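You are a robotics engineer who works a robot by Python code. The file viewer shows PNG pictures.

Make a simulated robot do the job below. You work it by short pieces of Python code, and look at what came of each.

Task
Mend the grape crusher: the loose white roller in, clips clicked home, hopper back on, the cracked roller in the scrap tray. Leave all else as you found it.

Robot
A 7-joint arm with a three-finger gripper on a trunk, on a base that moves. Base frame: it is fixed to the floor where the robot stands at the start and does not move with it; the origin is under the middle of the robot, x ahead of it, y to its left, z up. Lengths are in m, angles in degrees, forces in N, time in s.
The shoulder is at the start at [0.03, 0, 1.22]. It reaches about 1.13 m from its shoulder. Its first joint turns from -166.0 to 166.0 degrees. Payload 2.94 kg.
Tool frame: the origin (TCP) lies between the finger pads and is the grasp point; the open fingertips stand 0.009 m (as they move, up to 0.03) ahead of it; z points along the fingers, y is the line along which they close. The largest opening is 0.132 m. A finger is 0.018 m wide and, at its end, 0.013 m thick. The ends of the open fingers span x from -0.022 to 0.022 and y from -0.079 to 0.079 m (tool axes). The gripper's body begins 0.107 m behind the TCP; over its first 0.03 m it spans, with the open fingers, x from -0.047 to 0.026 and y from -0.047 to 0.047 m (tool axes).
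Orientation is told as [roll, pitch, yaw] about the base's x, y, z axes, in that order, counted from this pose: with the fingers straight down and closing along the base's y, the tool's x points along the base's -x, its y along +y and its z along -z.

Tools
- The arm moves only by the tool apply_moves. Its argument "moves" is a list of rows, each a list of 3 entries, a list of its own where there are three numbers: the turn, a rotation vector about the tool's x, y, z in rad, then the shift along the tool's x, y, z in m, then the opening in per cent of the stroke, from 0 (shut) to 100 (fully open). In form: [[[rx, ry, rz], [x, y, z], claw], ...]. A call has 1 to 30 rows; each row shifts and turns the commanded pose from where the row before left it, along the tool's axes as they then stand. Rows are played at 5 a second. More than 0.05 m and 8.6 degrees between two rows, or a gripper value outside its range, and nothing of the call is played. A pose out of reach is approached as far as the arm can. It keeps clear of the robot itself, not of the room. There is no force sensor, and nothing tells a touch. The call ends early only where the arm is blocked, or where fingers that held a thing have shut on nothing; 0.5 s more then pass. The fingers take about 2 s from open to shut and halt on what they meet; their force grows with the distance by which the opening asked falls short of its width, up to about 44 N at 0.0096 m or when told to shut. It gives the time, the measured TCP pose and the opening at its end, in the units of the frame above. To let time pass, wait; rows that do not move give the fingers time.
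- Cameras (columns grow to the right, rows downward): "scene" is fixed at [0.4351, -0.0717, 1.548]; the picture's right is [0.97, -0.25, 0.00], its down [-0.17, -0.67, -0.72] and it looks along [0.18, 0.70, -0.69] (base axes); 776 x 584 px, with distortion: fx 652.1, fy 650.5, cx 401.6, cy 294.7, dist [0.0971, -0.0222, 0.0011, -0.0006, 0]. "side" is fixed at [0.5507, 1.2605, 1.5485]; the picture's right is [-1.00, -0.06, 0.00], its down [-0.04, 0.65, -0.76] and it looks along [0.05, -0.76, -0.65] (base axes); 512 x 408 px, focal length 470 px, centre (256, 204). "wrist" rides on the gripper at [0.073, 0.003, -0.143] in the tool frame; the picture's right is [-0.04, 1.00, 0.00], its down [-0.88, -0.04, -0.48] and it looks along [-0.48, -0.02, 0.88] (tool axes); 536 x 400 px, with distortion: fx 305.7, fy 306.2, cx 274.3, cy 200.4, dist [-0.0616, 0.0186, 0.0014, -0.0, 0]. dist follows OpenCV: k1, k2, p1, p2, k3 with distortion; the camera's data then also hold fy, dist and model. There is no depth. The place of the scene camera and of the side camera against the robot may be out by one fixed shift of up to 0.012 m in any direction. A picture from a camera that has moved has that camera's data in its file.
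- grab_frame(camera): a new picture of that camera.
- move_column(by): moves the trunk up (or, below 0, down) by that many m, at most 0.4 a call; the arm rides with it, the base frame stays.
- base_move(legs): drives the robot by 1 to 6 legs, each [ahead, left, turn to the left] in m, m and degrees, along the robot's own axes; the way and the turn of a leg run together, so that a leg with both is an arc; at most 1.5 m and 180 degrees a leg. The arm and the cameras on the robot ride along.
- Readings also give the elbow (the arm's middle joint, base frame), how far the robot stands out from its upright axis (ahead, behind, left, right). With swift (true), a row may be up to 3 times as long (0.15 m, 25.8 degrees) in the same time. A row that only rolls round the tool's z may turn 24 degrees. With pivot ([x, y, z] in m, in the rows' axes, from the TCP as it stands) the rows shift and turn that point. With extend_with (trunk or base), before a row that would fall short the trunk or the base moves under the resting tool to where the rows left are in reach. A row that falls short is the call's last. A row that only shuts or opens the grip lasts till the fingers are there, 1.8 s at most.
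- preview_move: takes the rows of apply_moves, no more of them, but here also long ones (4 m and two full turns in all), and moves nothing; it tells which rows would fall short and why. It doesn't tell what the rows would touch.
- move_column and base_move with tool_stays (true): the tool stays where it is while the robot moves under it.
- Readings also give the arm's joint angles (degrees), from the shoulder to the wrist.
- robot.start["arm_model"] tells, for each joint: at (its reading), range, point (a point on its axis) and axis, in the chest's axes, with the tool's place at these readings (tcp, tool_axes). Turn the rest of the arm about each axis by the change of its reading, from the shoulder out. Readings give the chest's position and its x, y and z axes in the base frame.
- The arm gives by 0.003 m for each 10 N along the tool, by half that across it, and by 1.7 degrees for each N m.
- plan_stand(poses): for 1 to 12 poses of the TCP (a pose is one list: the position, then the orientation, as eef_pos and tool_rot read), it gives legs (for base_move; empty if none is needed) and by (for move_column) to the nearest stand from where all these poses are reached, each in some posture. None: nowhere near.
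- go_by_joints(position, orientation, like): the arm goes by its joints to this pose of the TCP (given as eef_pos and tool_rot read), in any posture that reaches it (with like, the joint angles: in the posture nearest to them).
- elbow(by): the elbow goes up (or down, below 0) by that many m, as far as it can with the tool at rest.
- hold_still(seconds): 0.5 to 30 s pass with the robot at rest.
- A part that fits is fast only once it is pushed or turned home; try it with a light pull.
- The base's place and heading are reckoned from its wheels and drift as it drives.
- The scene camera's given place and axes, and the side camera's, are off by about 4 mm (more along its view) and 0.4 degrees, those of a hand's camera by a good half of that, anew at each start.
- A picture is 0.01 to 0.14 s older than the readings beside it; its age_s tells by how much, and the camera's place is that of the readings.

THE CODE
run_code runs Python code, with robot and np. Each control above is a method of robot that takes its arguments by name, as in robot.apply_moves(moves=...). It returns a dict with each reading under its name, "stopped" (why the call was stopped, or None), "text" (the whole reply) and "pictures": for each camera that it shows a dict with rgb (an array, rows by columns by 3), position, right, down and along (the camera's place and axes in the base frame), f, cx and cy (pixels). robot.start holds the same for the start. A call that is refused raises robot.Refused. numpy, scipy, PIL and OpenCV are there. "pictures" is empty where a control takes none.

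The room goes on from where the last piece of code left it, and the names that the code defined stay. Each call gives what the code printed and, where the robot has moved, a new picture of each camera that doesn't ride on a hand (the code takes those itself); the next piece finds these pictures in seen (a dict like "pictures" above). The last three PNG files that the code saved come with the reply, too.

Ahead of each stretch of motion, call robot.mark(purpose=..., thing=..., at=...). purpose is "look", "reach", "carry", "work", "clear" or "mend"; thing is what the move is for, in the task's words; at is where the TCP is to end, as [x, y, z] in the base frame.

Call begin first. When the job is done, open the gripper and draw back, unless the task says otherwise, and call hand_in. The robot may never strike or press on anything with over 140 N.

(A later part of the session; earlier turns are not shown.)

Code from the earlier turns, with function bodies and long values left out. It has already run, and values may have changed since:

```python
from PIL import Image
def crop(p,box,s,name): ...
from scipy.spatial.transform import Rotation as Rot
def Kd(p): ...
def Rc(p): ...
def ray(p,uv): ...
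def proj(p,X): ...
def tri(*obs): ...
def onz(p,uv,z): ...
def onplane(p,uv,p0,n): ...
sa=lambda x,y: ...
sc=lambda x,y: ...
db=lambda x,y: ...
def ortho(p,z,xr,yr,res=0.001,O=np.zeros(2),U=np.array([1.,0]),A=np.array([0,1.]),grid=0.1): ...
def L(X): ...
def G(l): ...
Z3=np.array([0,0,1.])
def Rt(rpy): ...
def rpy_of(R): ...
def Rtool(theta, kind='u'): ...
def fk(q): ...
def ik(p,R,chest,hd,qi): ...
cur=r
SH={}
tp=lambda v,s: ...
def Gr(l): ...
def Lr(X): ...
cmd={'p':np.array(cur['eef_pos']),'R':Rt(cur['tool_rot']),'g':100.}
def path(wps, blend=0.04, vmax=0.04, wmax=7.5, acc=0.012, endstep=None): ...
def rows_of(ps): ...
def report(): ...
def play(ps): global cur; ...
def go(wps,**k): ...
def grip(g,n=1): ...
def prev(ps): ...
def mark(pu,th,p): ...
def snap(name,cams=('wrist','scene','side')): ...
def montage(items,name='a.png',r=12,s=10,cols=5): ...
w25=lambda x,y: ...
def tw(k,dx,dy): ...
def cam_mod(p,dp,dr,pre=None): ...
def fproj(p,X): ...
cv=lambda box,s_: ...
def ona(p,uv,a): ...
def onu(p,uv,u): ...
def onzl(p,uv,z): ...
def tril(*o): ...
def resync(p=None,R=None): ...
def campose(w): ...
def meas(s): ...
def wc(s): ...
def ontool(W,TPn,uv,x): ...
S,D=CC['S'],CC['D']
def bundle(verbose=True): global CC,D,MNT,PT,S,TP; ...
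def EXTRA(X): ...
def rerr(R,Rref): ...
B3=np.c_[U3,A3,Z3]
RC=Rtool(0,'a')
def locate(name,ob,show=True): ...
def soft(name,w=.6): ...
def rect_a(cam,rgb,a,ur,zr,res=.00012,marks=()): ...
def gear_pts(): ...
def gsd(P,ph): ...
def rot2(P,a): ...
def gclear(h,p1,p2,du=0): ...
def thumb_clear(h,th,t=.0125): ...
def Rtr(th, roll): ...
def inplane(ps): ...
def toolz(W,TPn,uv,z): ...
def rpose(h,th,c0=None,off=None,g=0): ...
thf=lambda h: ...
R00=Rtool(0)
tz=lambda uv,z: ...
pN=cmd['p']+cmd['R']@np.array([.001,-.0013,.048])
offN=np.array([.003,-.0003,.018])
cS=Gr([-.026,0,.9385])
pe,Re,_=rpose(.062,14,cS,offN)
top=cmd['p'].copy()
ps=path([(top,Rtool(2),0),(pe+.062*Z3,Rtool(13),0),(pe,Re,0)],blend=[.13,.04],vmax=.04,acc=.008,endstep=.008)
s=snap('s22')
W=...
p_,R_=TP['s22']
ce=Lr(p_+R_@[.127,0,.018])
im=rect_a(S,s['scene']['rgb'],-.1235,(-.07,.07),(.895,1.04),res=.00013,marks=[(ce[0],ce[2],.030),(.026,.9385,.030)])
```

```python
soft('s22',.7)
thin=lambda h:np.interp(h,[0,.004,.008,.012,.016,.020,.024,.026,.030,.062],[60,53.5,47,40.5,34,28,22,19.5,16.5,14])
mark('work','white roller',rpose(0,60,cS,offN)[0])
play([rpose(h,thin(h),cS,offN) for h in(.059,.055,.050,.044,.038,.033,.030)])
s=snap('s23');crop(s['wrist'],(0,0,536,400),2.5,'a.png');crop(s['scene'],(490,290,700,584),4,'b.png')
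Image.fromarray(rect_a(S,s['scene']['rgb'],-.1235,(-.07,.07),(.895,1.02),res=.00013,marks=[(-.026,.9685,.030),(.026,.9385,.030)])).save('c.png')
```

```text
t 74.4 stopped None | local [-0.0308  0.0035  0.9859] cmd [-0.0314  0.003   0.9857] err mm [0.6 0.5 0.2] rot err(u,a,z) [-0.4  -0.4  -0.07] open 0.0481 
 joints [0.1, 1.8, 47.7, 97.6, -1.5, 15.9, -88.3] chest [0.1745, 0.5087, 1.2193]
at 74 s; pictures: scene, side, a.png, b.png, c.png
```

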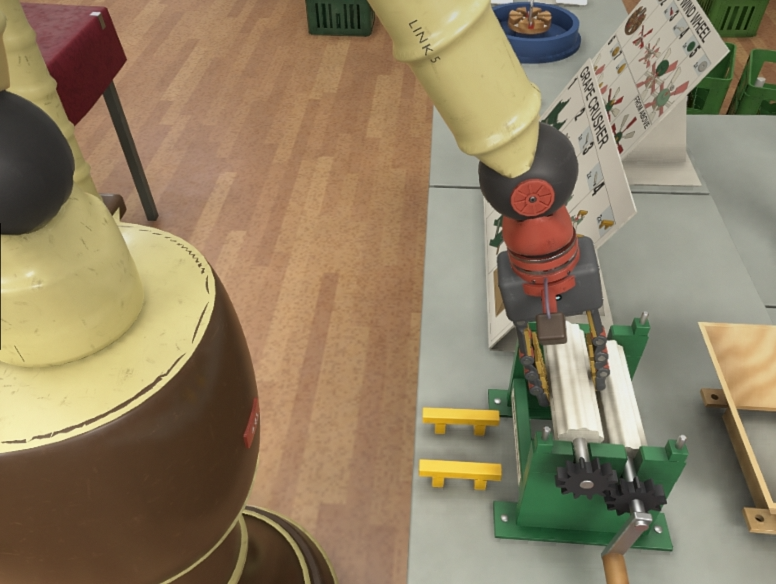

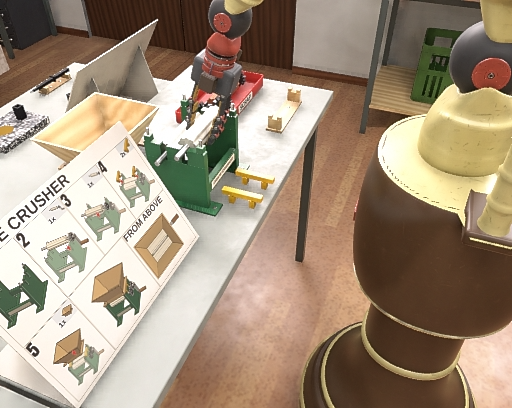

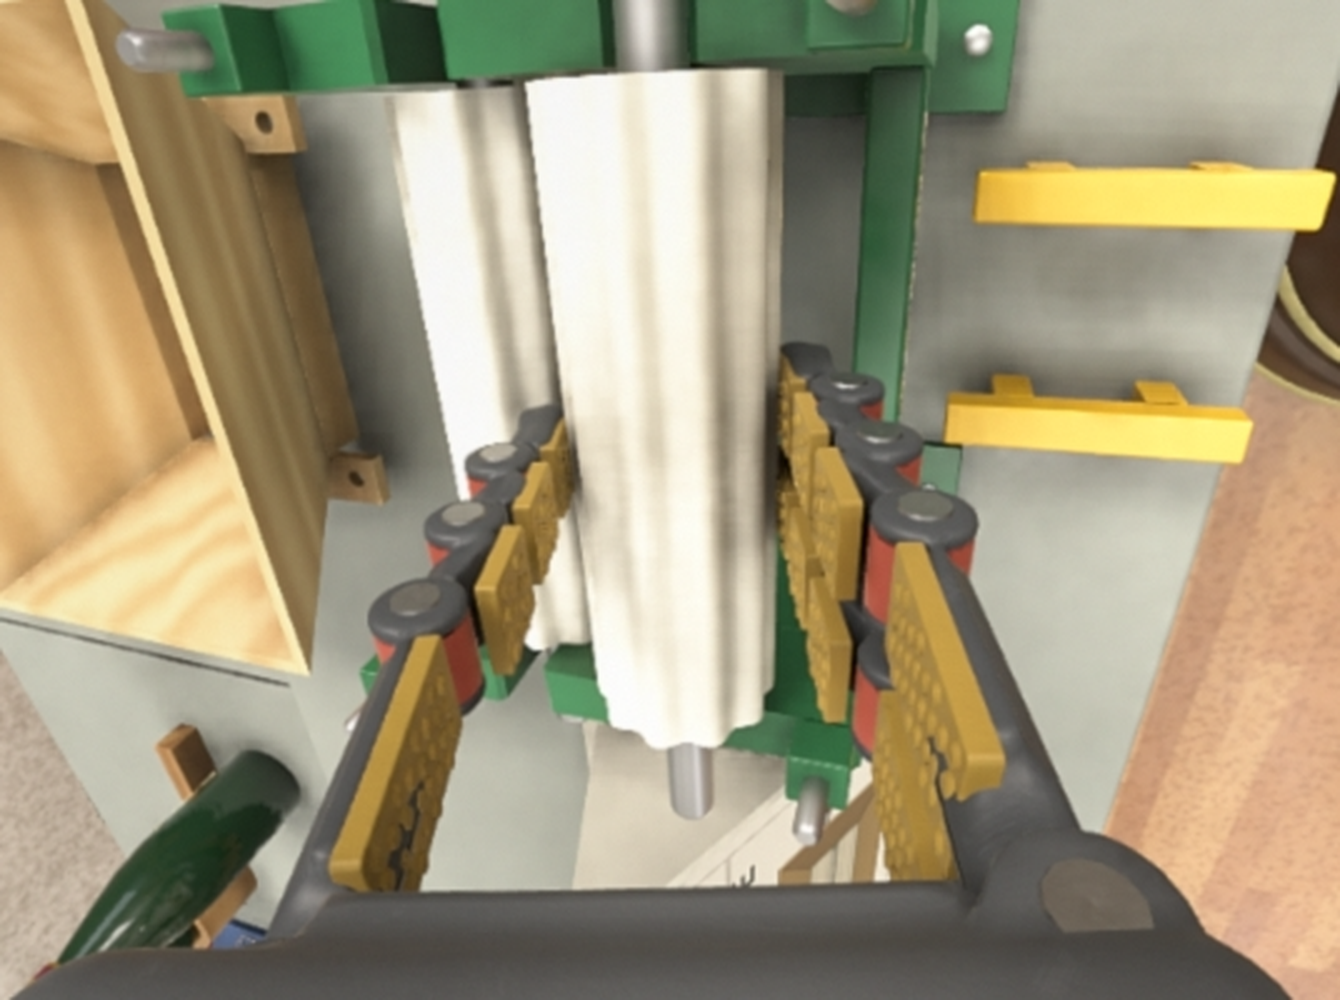

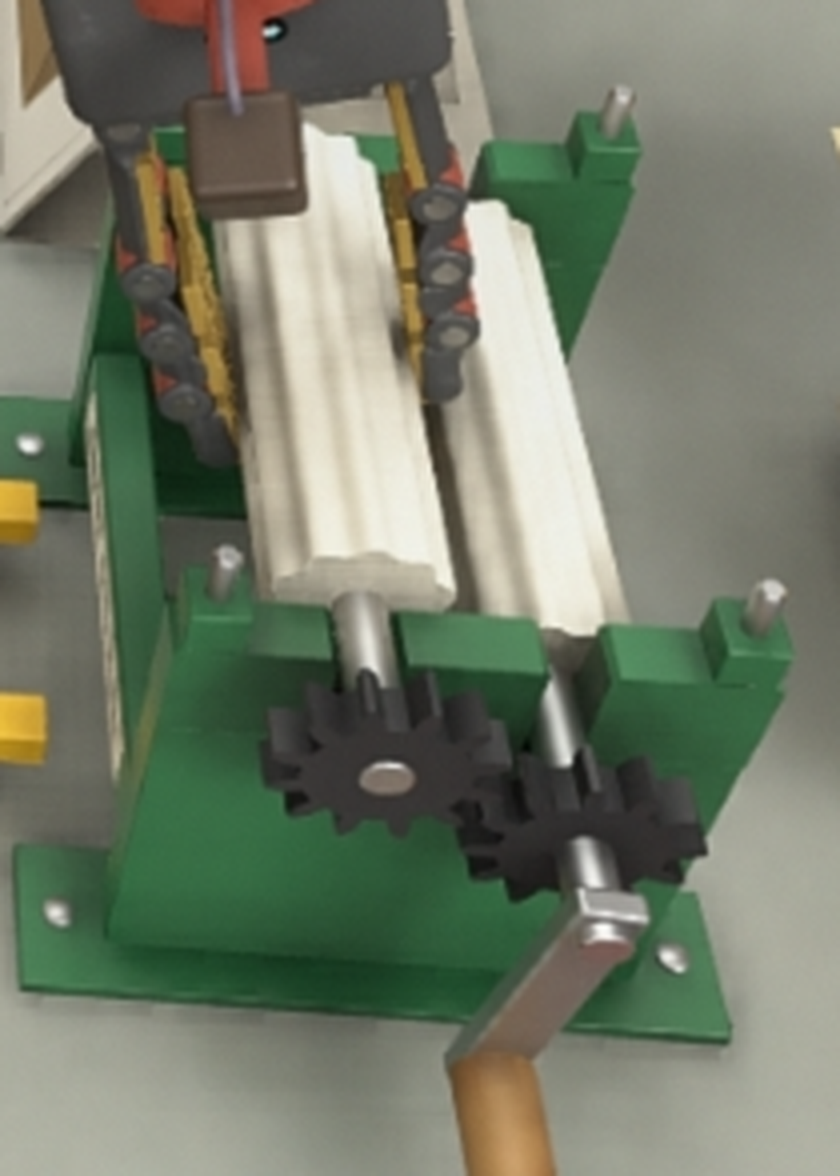

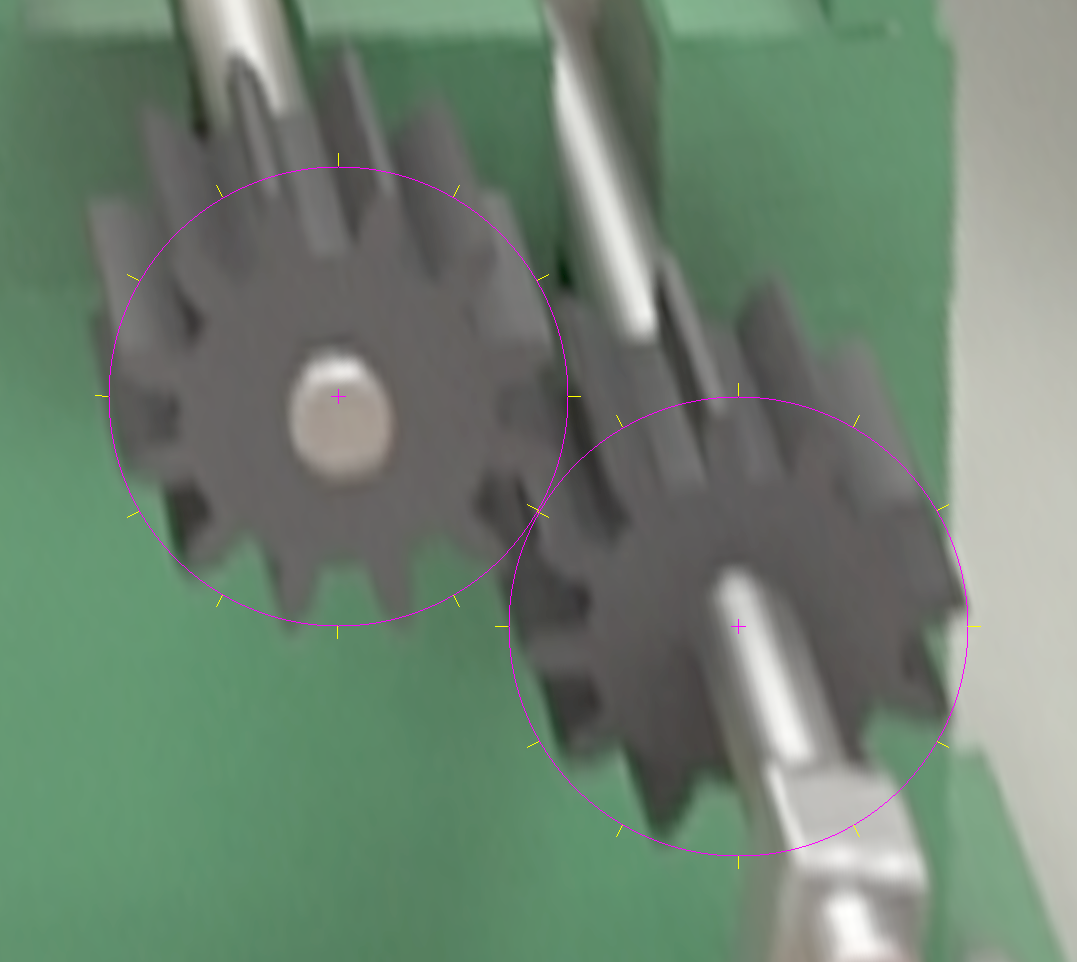

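```python
ps=[rpose(h,thin(h),cS,offN) for h in(.028,.0255,.023,.0205,.018,.0155,.013,.0105,.008,.0055,.003,.001,0,-.0005)]
prev(ps);play(ps)
s=snap('s24');crop(s['wrist'],(0,0,536,400),2.5,'a.png');crop(s['scene'],(490,300,700,530),5,'b.png')
mk=[(-.026,.9385,.030),(.026,.9385,.030)]
Image.fromarray(np.vstack([rect_a(S,SH[k]['scene']['rgb'],-.1235,(-.07,.07),(.9,.98),res=.00013,marks=mk) for k in('s15','s24')])).save('c.png')
```

```text
14 every row is in reach
t 77.6 stopped None | local [-0.0422  0.0028  0.9499] cmd [-0.0417  0.003   0.9467] err mm [-0.5 -0.2  3.2] rot err(u,a,z) [-0.2  -0.6   0.03] open 0.0481 
 joints [0.3, -3.2, 74.1, 102.6, 0.2, -54.3, -90.2] chest [0.1727, 0.5094, 1.2207]
at 78 s; pictures: scene, side, a.png, b.png, c.png
```

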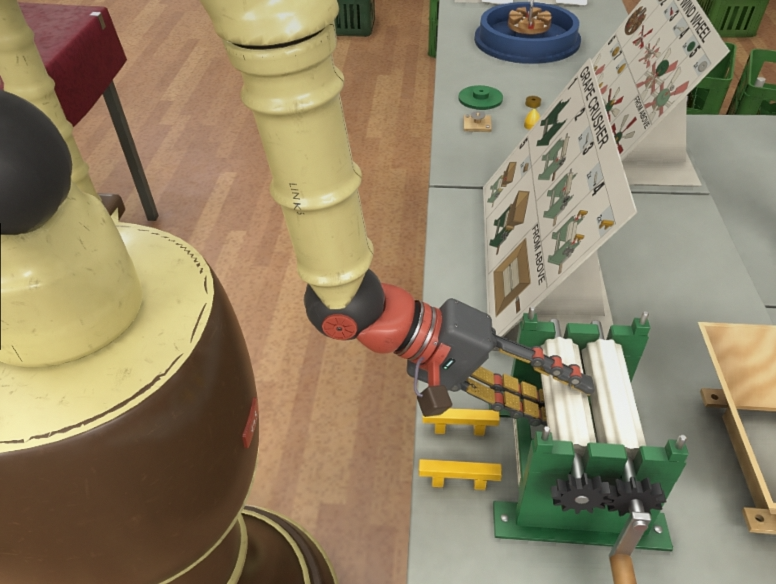

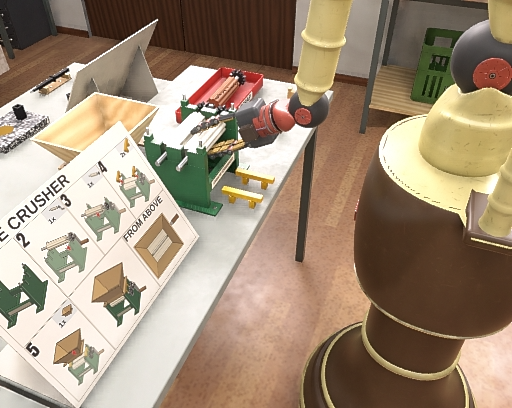

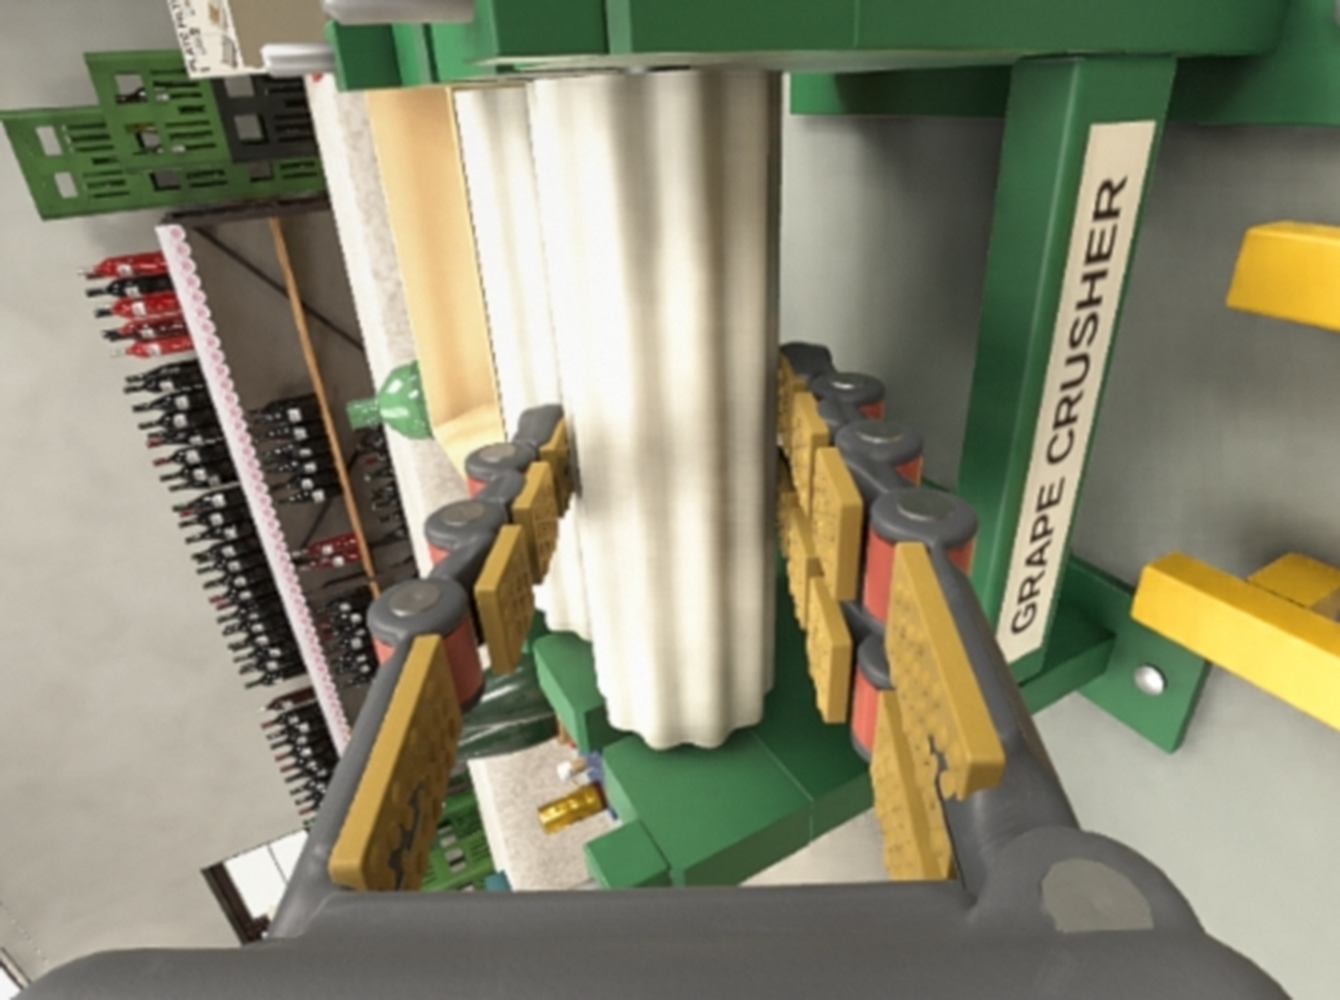

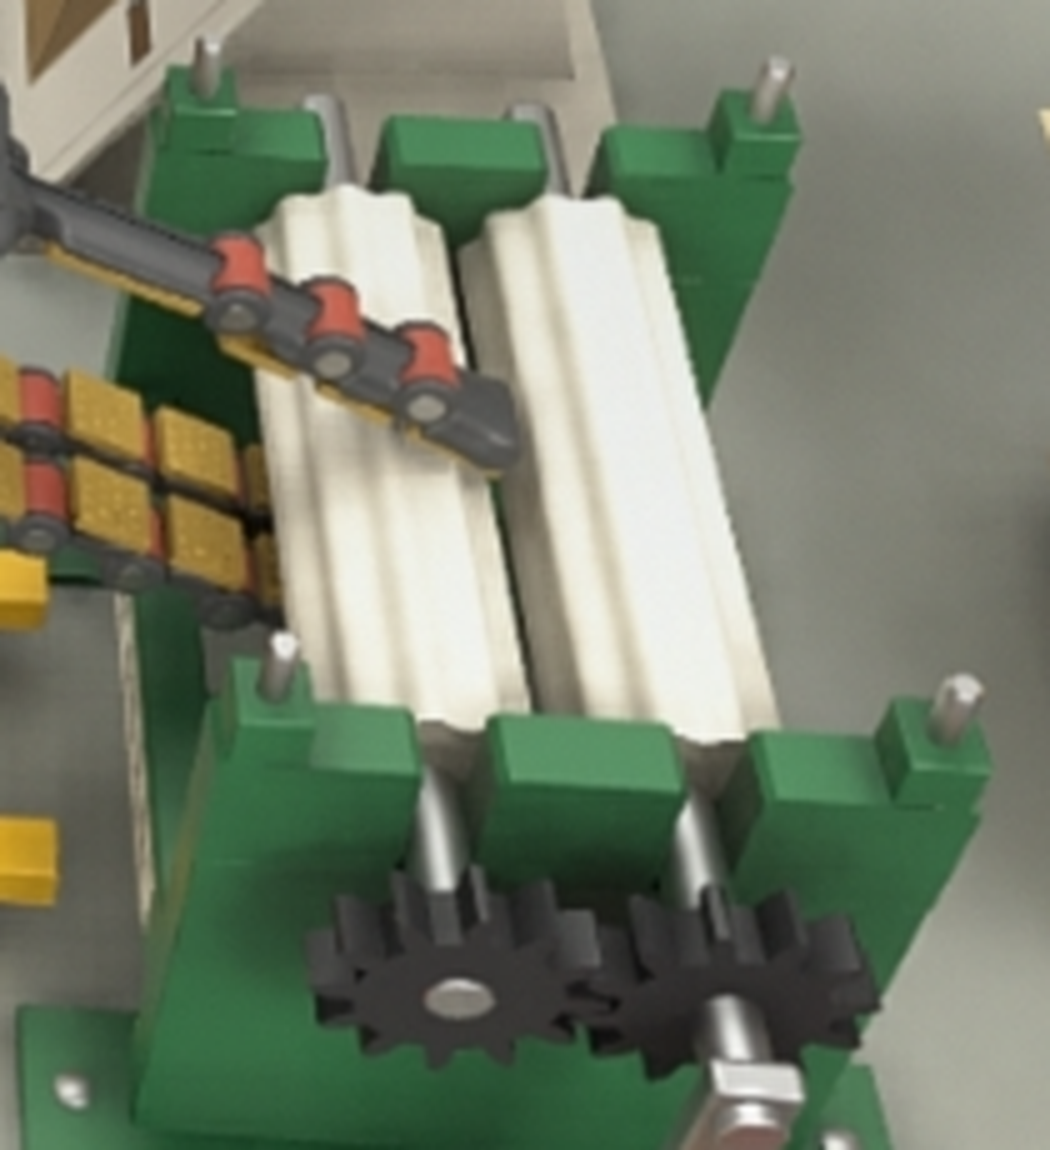

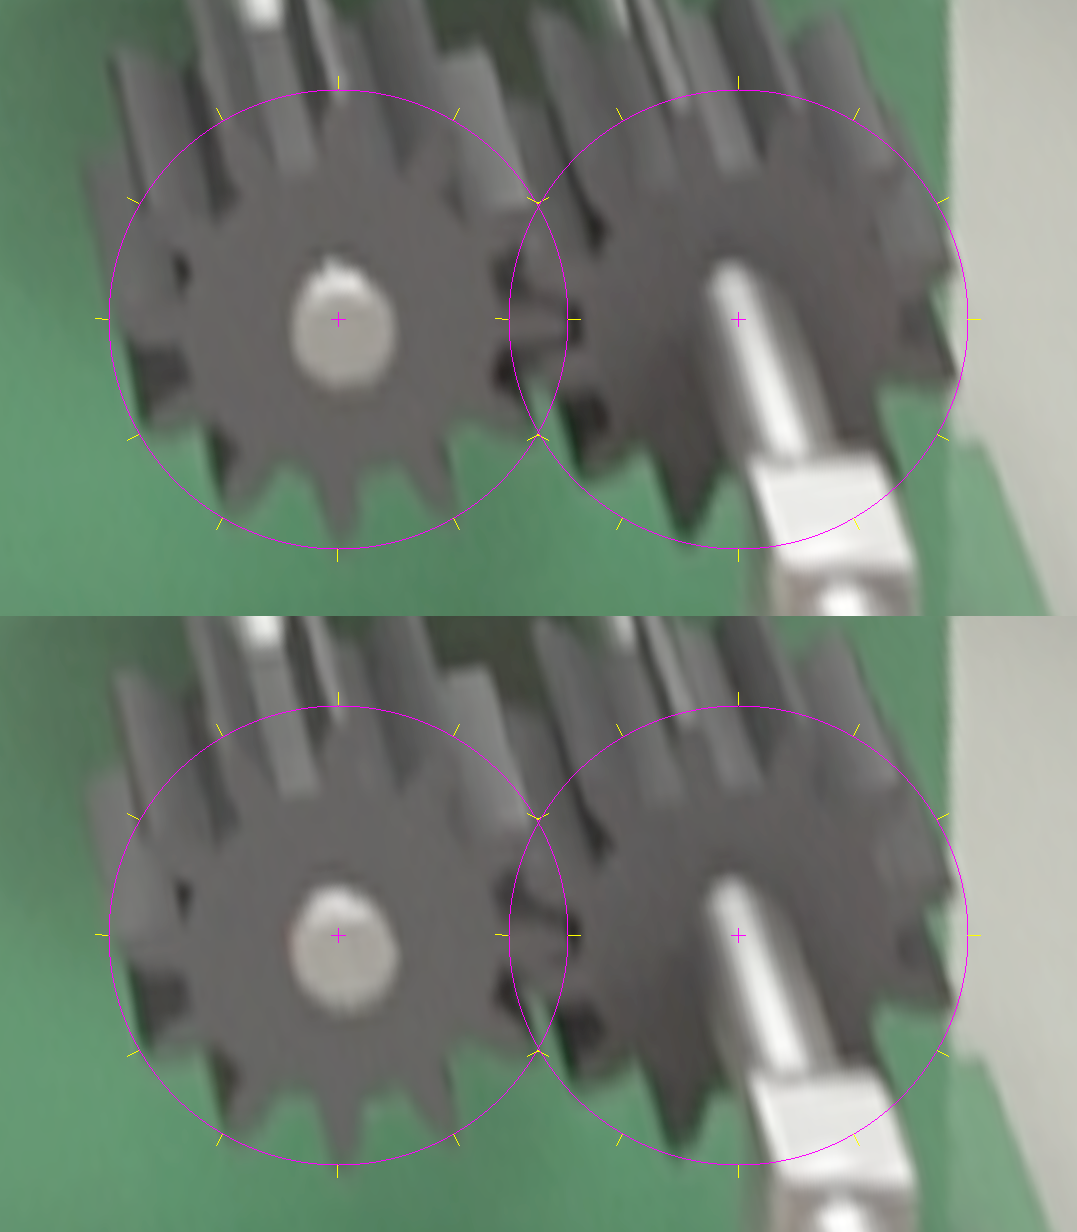

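```python
W=CC['s22']
k1=np.array([onzl(W,w25(*uv),.847) for uv in[(931,374),(1198,381),(1191,414),(927,404)]]);k2=np.array([onzl(W,w25(*uv),.847) for uv in[(955,160),(1262,160),(1251,206),(951,203)]])
print(k1,k1.mean(0),k2,k2.mean(0),sep='\n')
mark('clear','white roller',cmd['p']-.055*cmd['R'][:,2])
grip(50)
RK1=Rot.from_euler('z',1.0,degrees=True).as_matrix()@RC
pK1=Gr([-.1425,.0387,.8665])
mark('reach','clips',pK1)
ps=inplane(path([(cmd['p']-.056*cmd['R'][:,2],cmd['R'],50),(Gr([-.138,.004,.965]),Rtr(6,35),38),(pK1+.05*Z3,RK1,27),(pK1+.022*Z3,RK1,27)],blend=[.015,.04,.02],vmax=.035,acc=.012,wmax=7.8,endstep=.008))
prev(ps);play(ps)
s=snap('s25');crop(s['wrist'],(0,0,536,400),2.5,'a.png');crop(s['scene'],(490,300,700,530),5,'b.png')
```

```text
[[-0.0916  0.0342  0.847 ]
 [-0.1902  0.0319  0.847 ]
 [-0.191   0.0453  0.847 ]
 [-0.0913  0.0472  0.847 ]]
[-0.141   0.0396  0.847 ]
[[-0.0922 -0.0462  0.847 ]
 [-0.1913 -0.0461  0.847 ]
 [-0.1918 -0.0314  0.847 ]
 [-0.0923 -0.0315  0.847 ]]
[-0.1419 -0.0388  0.847 ]
t 78.7 stopped None | local [-0.0419  0.0028  0.9468] cmd [-0.0417  0.003   0.9467] err mm [-0.1 -0.2  0.1] rot err(u,a,z) [-0.2  -0.6   0.13] open 0.0661 
 joints [0.4, -2.9, 74.3, 102.4, 0.1, -54.5, -90.2] chest [0.1731, 0.5086, 1.2193]
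20 every row is in reach
t 83.9 stopped None | local [-0.1428  0.0371  0.8876] cmd [-0.1425  0.0387  0.8885] err mm [-0.3 -1.6 -0.9] rot err(u,a,z) [-0.39 -0.41  0.13] open 0.0371 
 joints [-4.5, 16.5, 38.2, 108.4, -1.4, 16.3, 5.1] chest [0.1756, 0.5091, 1.2198]
at 84 s; pictures: scene, side, a.png, b.png
```

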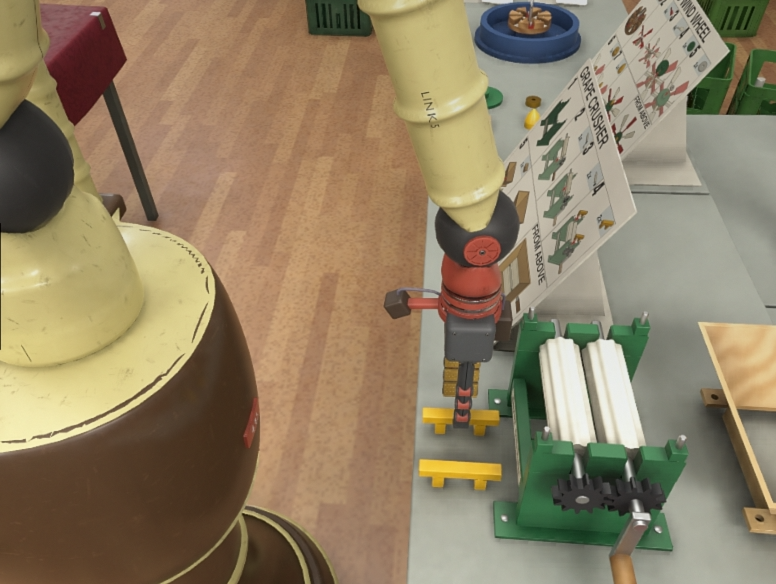

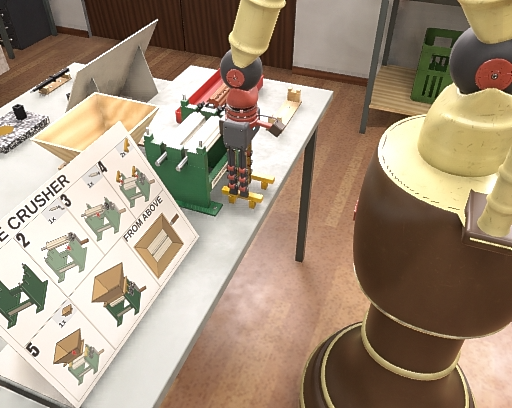

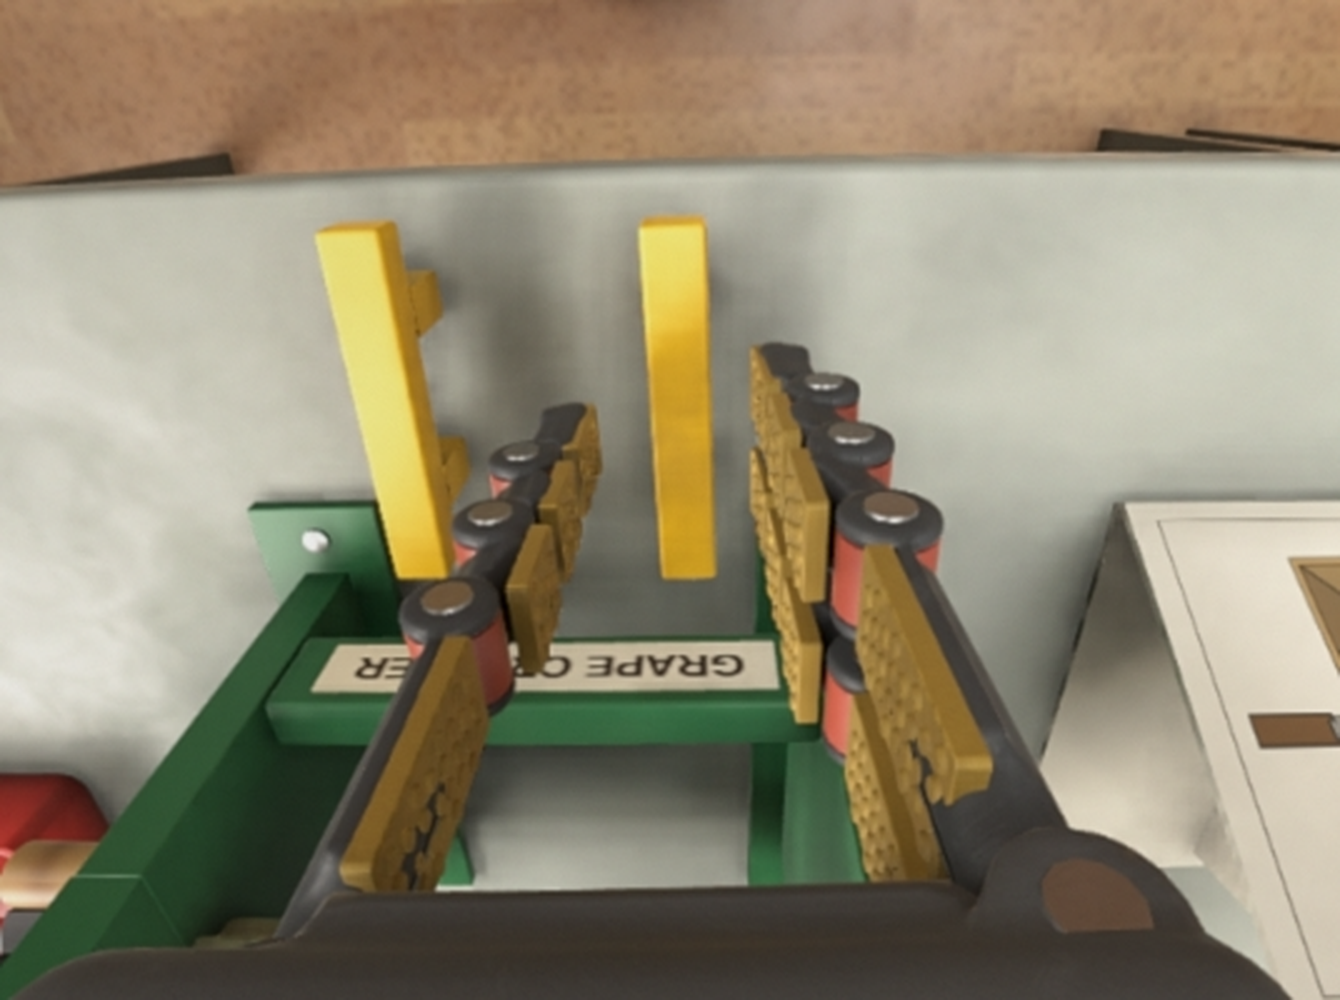

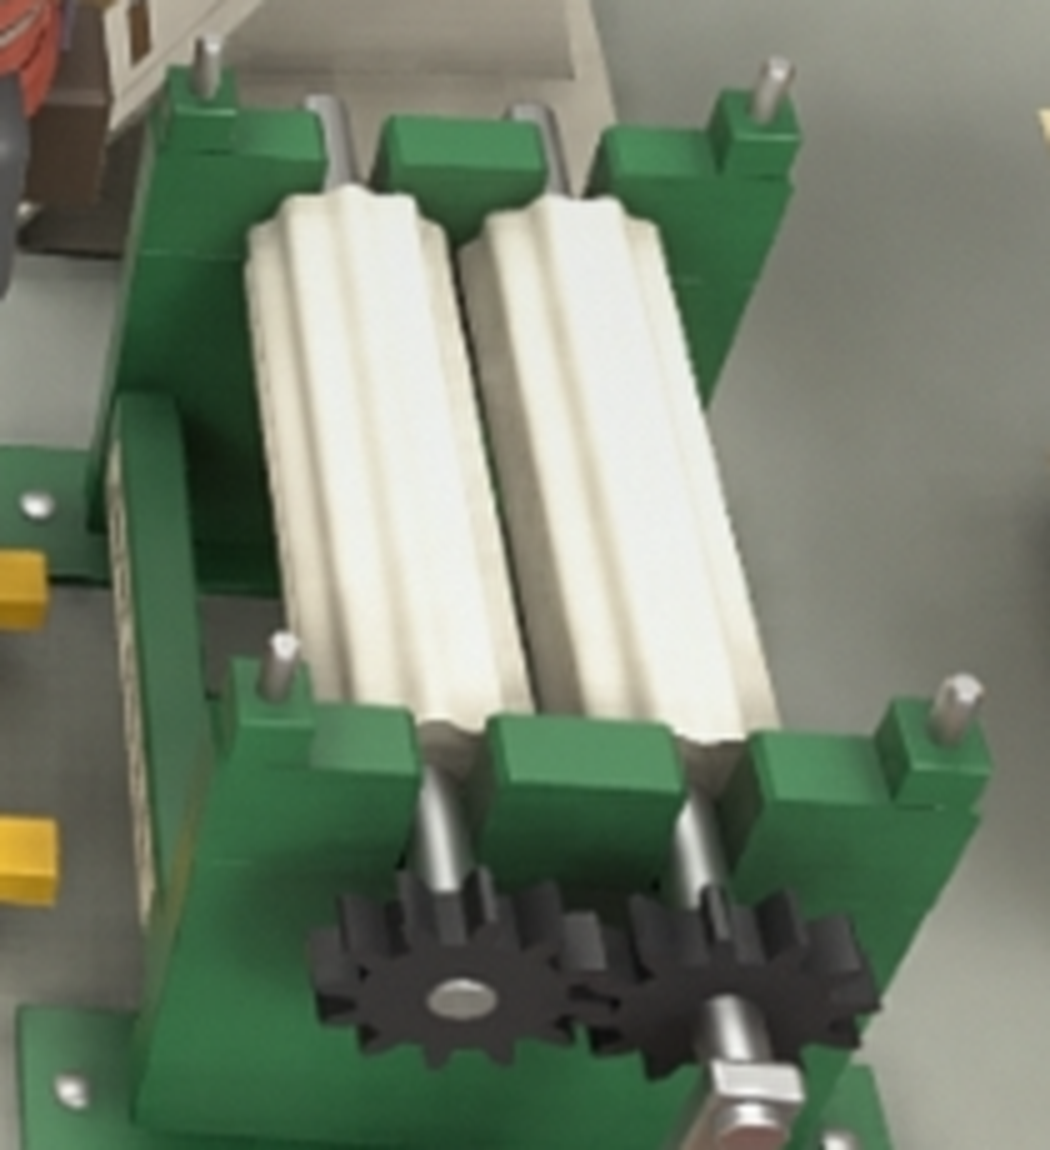

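```python
W=locate('s25',{'screw-y-x':w25(316,540),'foot-y-x corner':w25(248,509),'foot3':w25(373,508),'card corner':w25(1125,504)})
def cliptool(uvs):
    # top-face corners -> centre in the tool frame, depth from the bar's 0.0995 length
    def c(z): return np.array([tz(uv,z) for uv in uvs])
    from scipy.optimize import brentq
    z=brentq(lambda z:(c(z)[:2,0].mean()-c(z)[2:,0].mean())-.0995,-.02,.1);q=c(z)
    return q.mean(0),np.degrees((q[:2,1].mean()-q[2:,1].mean())/.0995)
print('first grasp',cliptool([(623,231),(700,230),(711,621),(653,622)]))
uv=[(639,225),(706,224),(716,577),(664,577)];print('now',cliptool(uv))
k1=np.array([onzl(W,w25(*x),.847) for x in uv]).mean(0);print(k1)
k2=np.array([onzl(W,w25(*x),.847) for x in[(315,235),(380,230),(450,577),(398,577)]]);print(k2,k2.mean(0))
soft('s25',.8)
pK1=Gr([k1[0],k1[1]+.0003,.8663])
mark('reach','clips',pK1)
play(path([(pK1,RK1,22)],vmax=.01,acc=.006,endstep=.004)+[(pK1,RK1,0)])
assert .014<cur['opening']<.018
s=snap('s26')
pC1=Gr([0,.0852,1.0015])
mark('carry','clips',pC1)
ps=path([(Gr([-.142,.04,1.068]),RC,0),(Gr([-.008,.06,1.068]),RC,0),(pC1+.05*Z3,RC,0),(pC1+.033*Z3,RC,0)],blend=[.06,.02,.01],vmax=.035,acc=.01,endstep=.005)
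prev(ps);play(ps)
s=snap('s27');crop(s['wrist'],(0,0,536,400),2.5,'a.png');crop(s['scene'],(505,250,695,400),6,'b.png');crop(s['side'],(130,90,230,180),10,'c.png')
```

```text
s25 tool [-0.1433  0.0383  0.8869] vs cmd mm [-0.8 -0.4 -1.6] rot [-0.34 -0.37  0.08] res [-0.1  1.   0.  -0.2  0.4 -0.8 -0.  -0.1]
first grasp (array([ 0.0002, -0.0005,  0.0195]), np.float64(0.1503290556345812))
now (array([-0.0024,  0.0014,  0.044 ]), np.float64(-0.07883951573514648))
[-0.1423  0.0396  0.847 ]
[[-0.1914 -0.0452  0.847 ]
 [-0.1919 -0.0295  0.847 ]
 [-0.0947 -0.0295  0.847 ]
 [-0.0949 -0.0449  0.847 ]] [-0.1432 -0.0373  0.847 ]
t 86.1 stopped None | local [-0.1423  0.0395  0.8664] cmd [-0.1423  0.0399  0.8663] err mm [-0.  -0.4  0.1] rot err(u,a,z) [-0.2  -0.1   0.03] open 0.0159 
 joints [-4.6, 19.1, 39.1, 106.7, -0.6, 14.9, 4.5] chest [0.1754, 0.5092, 1.2198]
16 every row is in reach
t 89.8 stopped None | local [-0.0002  0.0848  1.035 ] cmd [0.     0.0852 1.0345] err mm [-0.2 -0.4  0.5] rot err(u,a,z) [-0.3  -0.    0.13] open 0.0159 
 joints [-7.8, 19.8, 24.0, 91.9, -0.3, 44.1, 8.3] chest [0.1753, 0.5081, 1.2189]
at 90 s; pictures: scene, side, a.png, b.png, c.png
```

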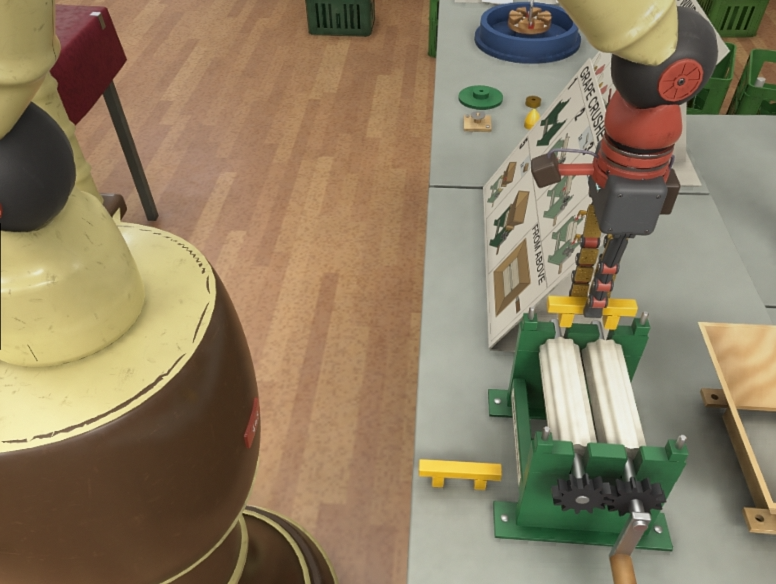

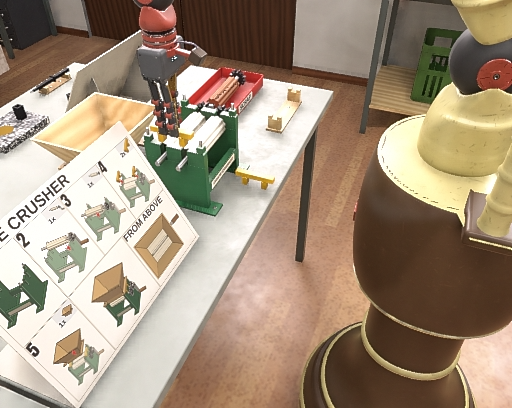

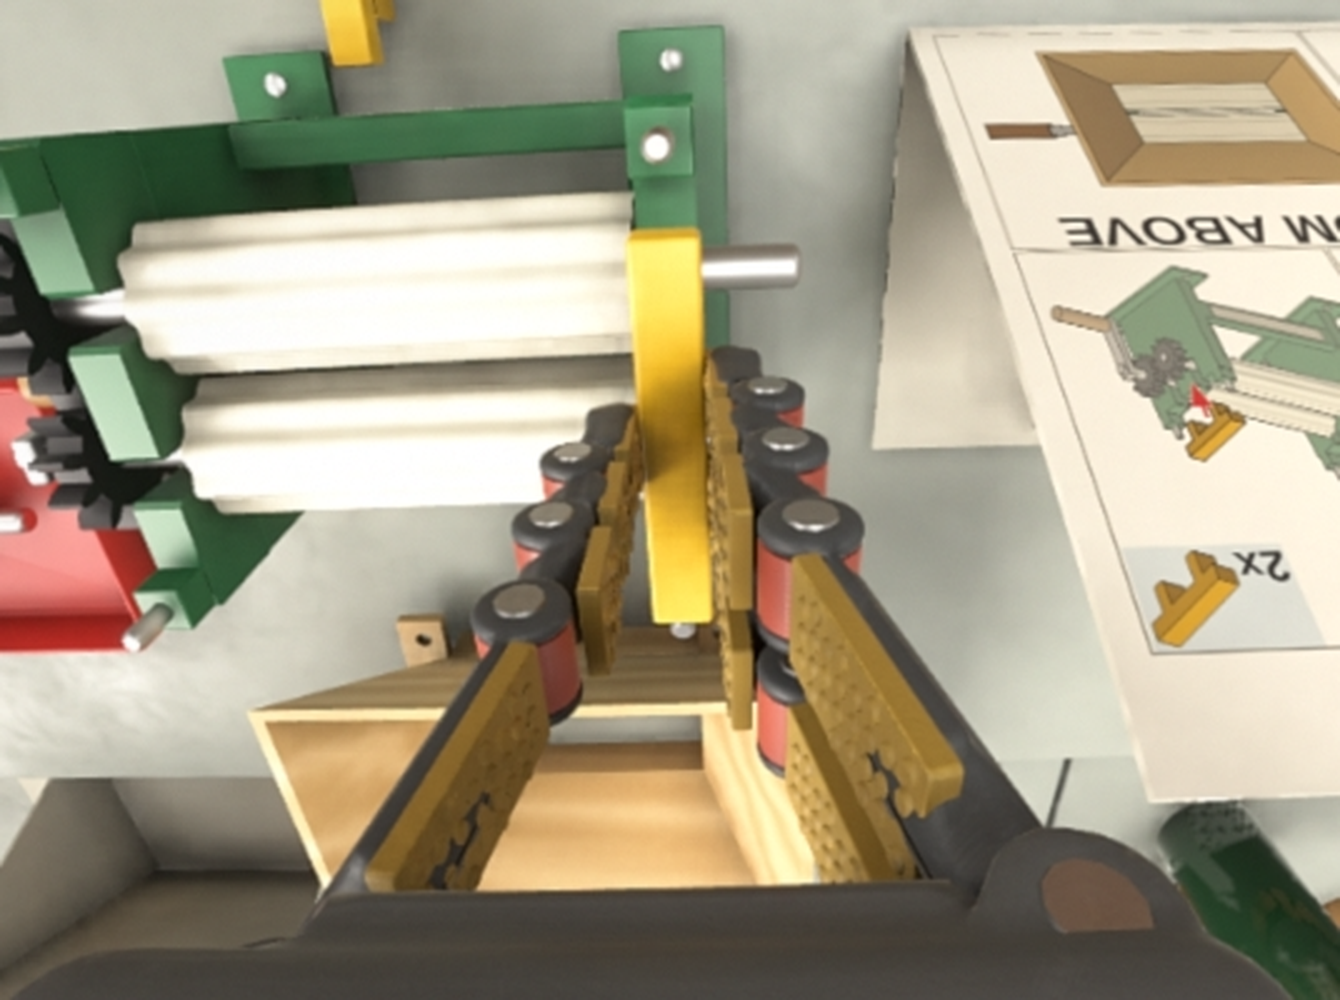

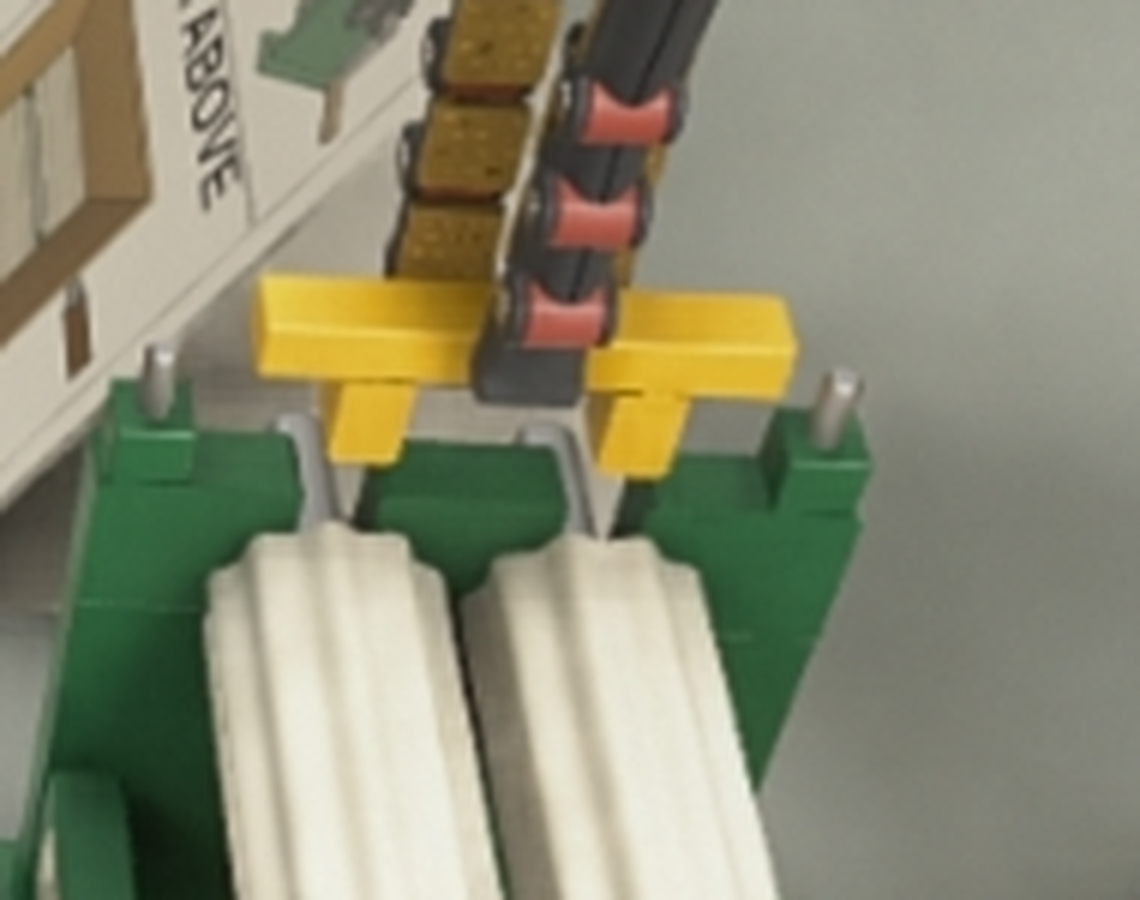

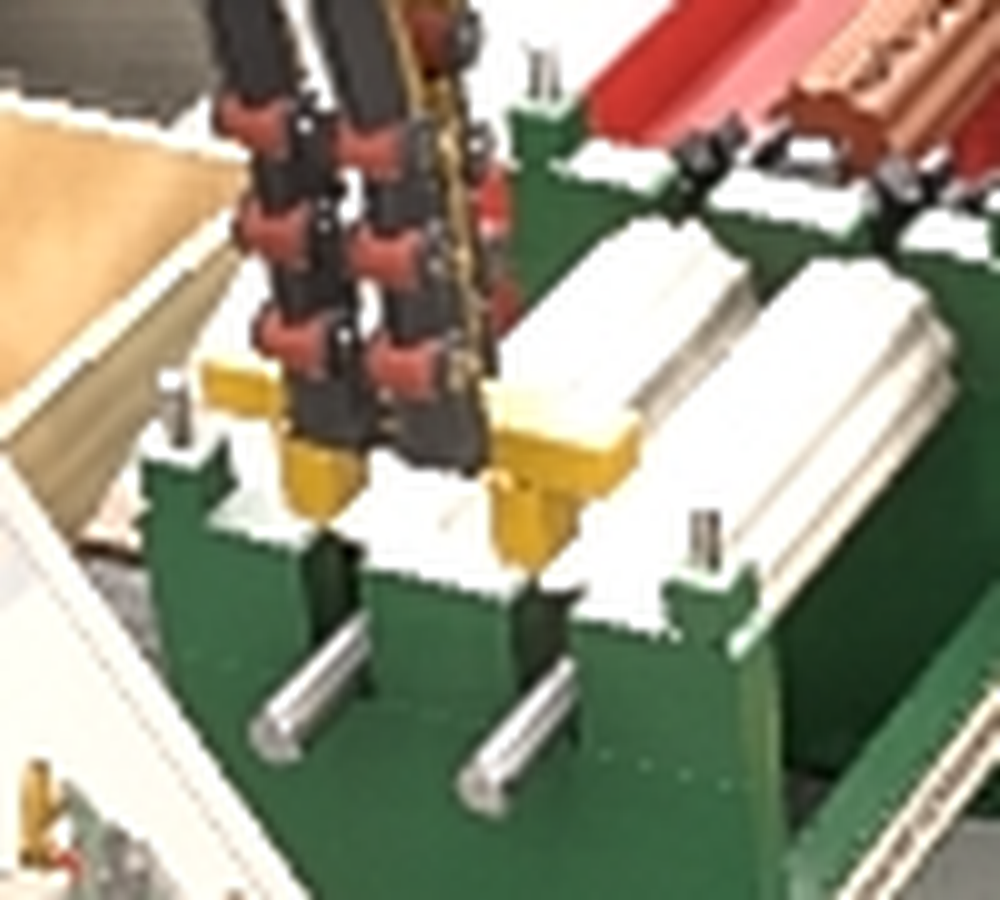

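```python
W=locate('s27',{'screw-y-x':w25(275,85),'screw+y-x':w25(671,59),'foot2':w25(619,31),'foot+y-x corner':w25(724,26),'foot-y-x corner':w25(222,58),'pinA':w25(656,146),'pinC':w25(132,642),'pinB':w25(683,627)})
uv=[(627,238),(700,237),(711,620),(654,621)];print(cliptool(uv))
f6=cv((505,250),6)
c=np.array([tril((W,w25(*a)),(S,f6(*b)))[0] for a,b in zip(uv,[(266,330),(260,275),(783,296),(799,350)])]);print(c,c.mean(0))
print('legs',[ona(S,f6(*x),.078) for x in[(330,460),(397,463),(599,474),(667,478)]])
print('slots',[ona(S,f6(*x),.0772) for x in[(300,490),(383,495),(562,505),(647,510)]])
c10=np.array([tril((CC['s10'],w25(*a)),(S,f6(*b)))[0] for a,b in zip([(623,231),(700,230),(711,621),(653,622)],[(262,292),(256,238),(784,258),(799,312)])]);print('s10',c10.mean(0))
```

```text
s27 tool [0.0001 0.086  1.0353] vs cmd mm [0.1 0.8 0.8] rot [-0.22  0.14  0.09] res [ 0.2 -0.2 -0.1  0.  -0.7  0.1 -0.3 -0.2  0.4 -0.5  0.   0.1  0.2 -0.1  0.2  0.7]
(array([-0.0017, -0.0004,  0.0224]), np.float64(0.26181855428002004))
[[-0.0481  0.078   1.0129]
 [-0.0477  0.0933  1.0129]
 [ 0.0516  0.0931  1.0131]
 [ 0.0513  0.0778  1.0135]] [0.0018 0.0856 1.0131]
legs [array([-0.0302,  0.078 ,  0.9773]), array([-0.0171,  0.078 ,  0.9773]), array([0.0221, 0.078 , 0.9767]), array([0.0353, 0.078 , 0.9765])]
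slots [array([-0.0349,  0.0772,  0.969 ]), array([-0.0185,  0.0772,  0.9687]), array([0.0166, 0.0772, 0.9681]), array([0.0331, 0.0772, 0.9678])]
s10 [-0.0006  0.0855  1.0231]
at 90 s; pictures: none, as the robot has not moved
```

```python
pH1=cmd['p']+B3@np.array([-.002,-.0006,-.0308])
mark('work','clips',pH1)
play(path([(pH1+.025*Z3,RC,0),(pH1-.003*Z3,RC,0)],blend=.002,vmax=.006,acc=.003,endstep=.0015))
s=snap('s28');crop(s['wrist'],(0,0,536,400),2.5,'a.png')
def stack(keys,cam,box,sc_,name):
    ims=[np.array(Image.fromarray(SH[k][cam]['rgb']).crop(box).resize((int((box[2]-box[0])*sc_),int((box[3]-box[1])*sc_)),Image.LANCZOS)) for k in keys]
    Image.fromarray(np.vstack(ims)).save(name)
stack(['s5','s28'],'scene',(520,300,655,350),9,'b.png');stack(['s5','s28'],'side',(135,125,215,175),10,'c.png')
print(Lr(campose(s['wrist'])[0]))
```

```text
t 91.6 stopped None | local [-0.0035  0.0839  1.0044] cmd [-0.002   0.0846  1.0007] err mm [-1.5 -0.7  3.7] rot err(u,a,z) [-0.1  -0.    0.23] open 0.0159 
 joints [-7.6, 21.7, 25.6, 91.8, 0.1, 40.7, 7.9] chest [0.1745, 0.5093, 1.2189]
[-0.0014  0.085   1.0054]
at 92 s; pictures: scene, side, a.png, b.png, c.png
```

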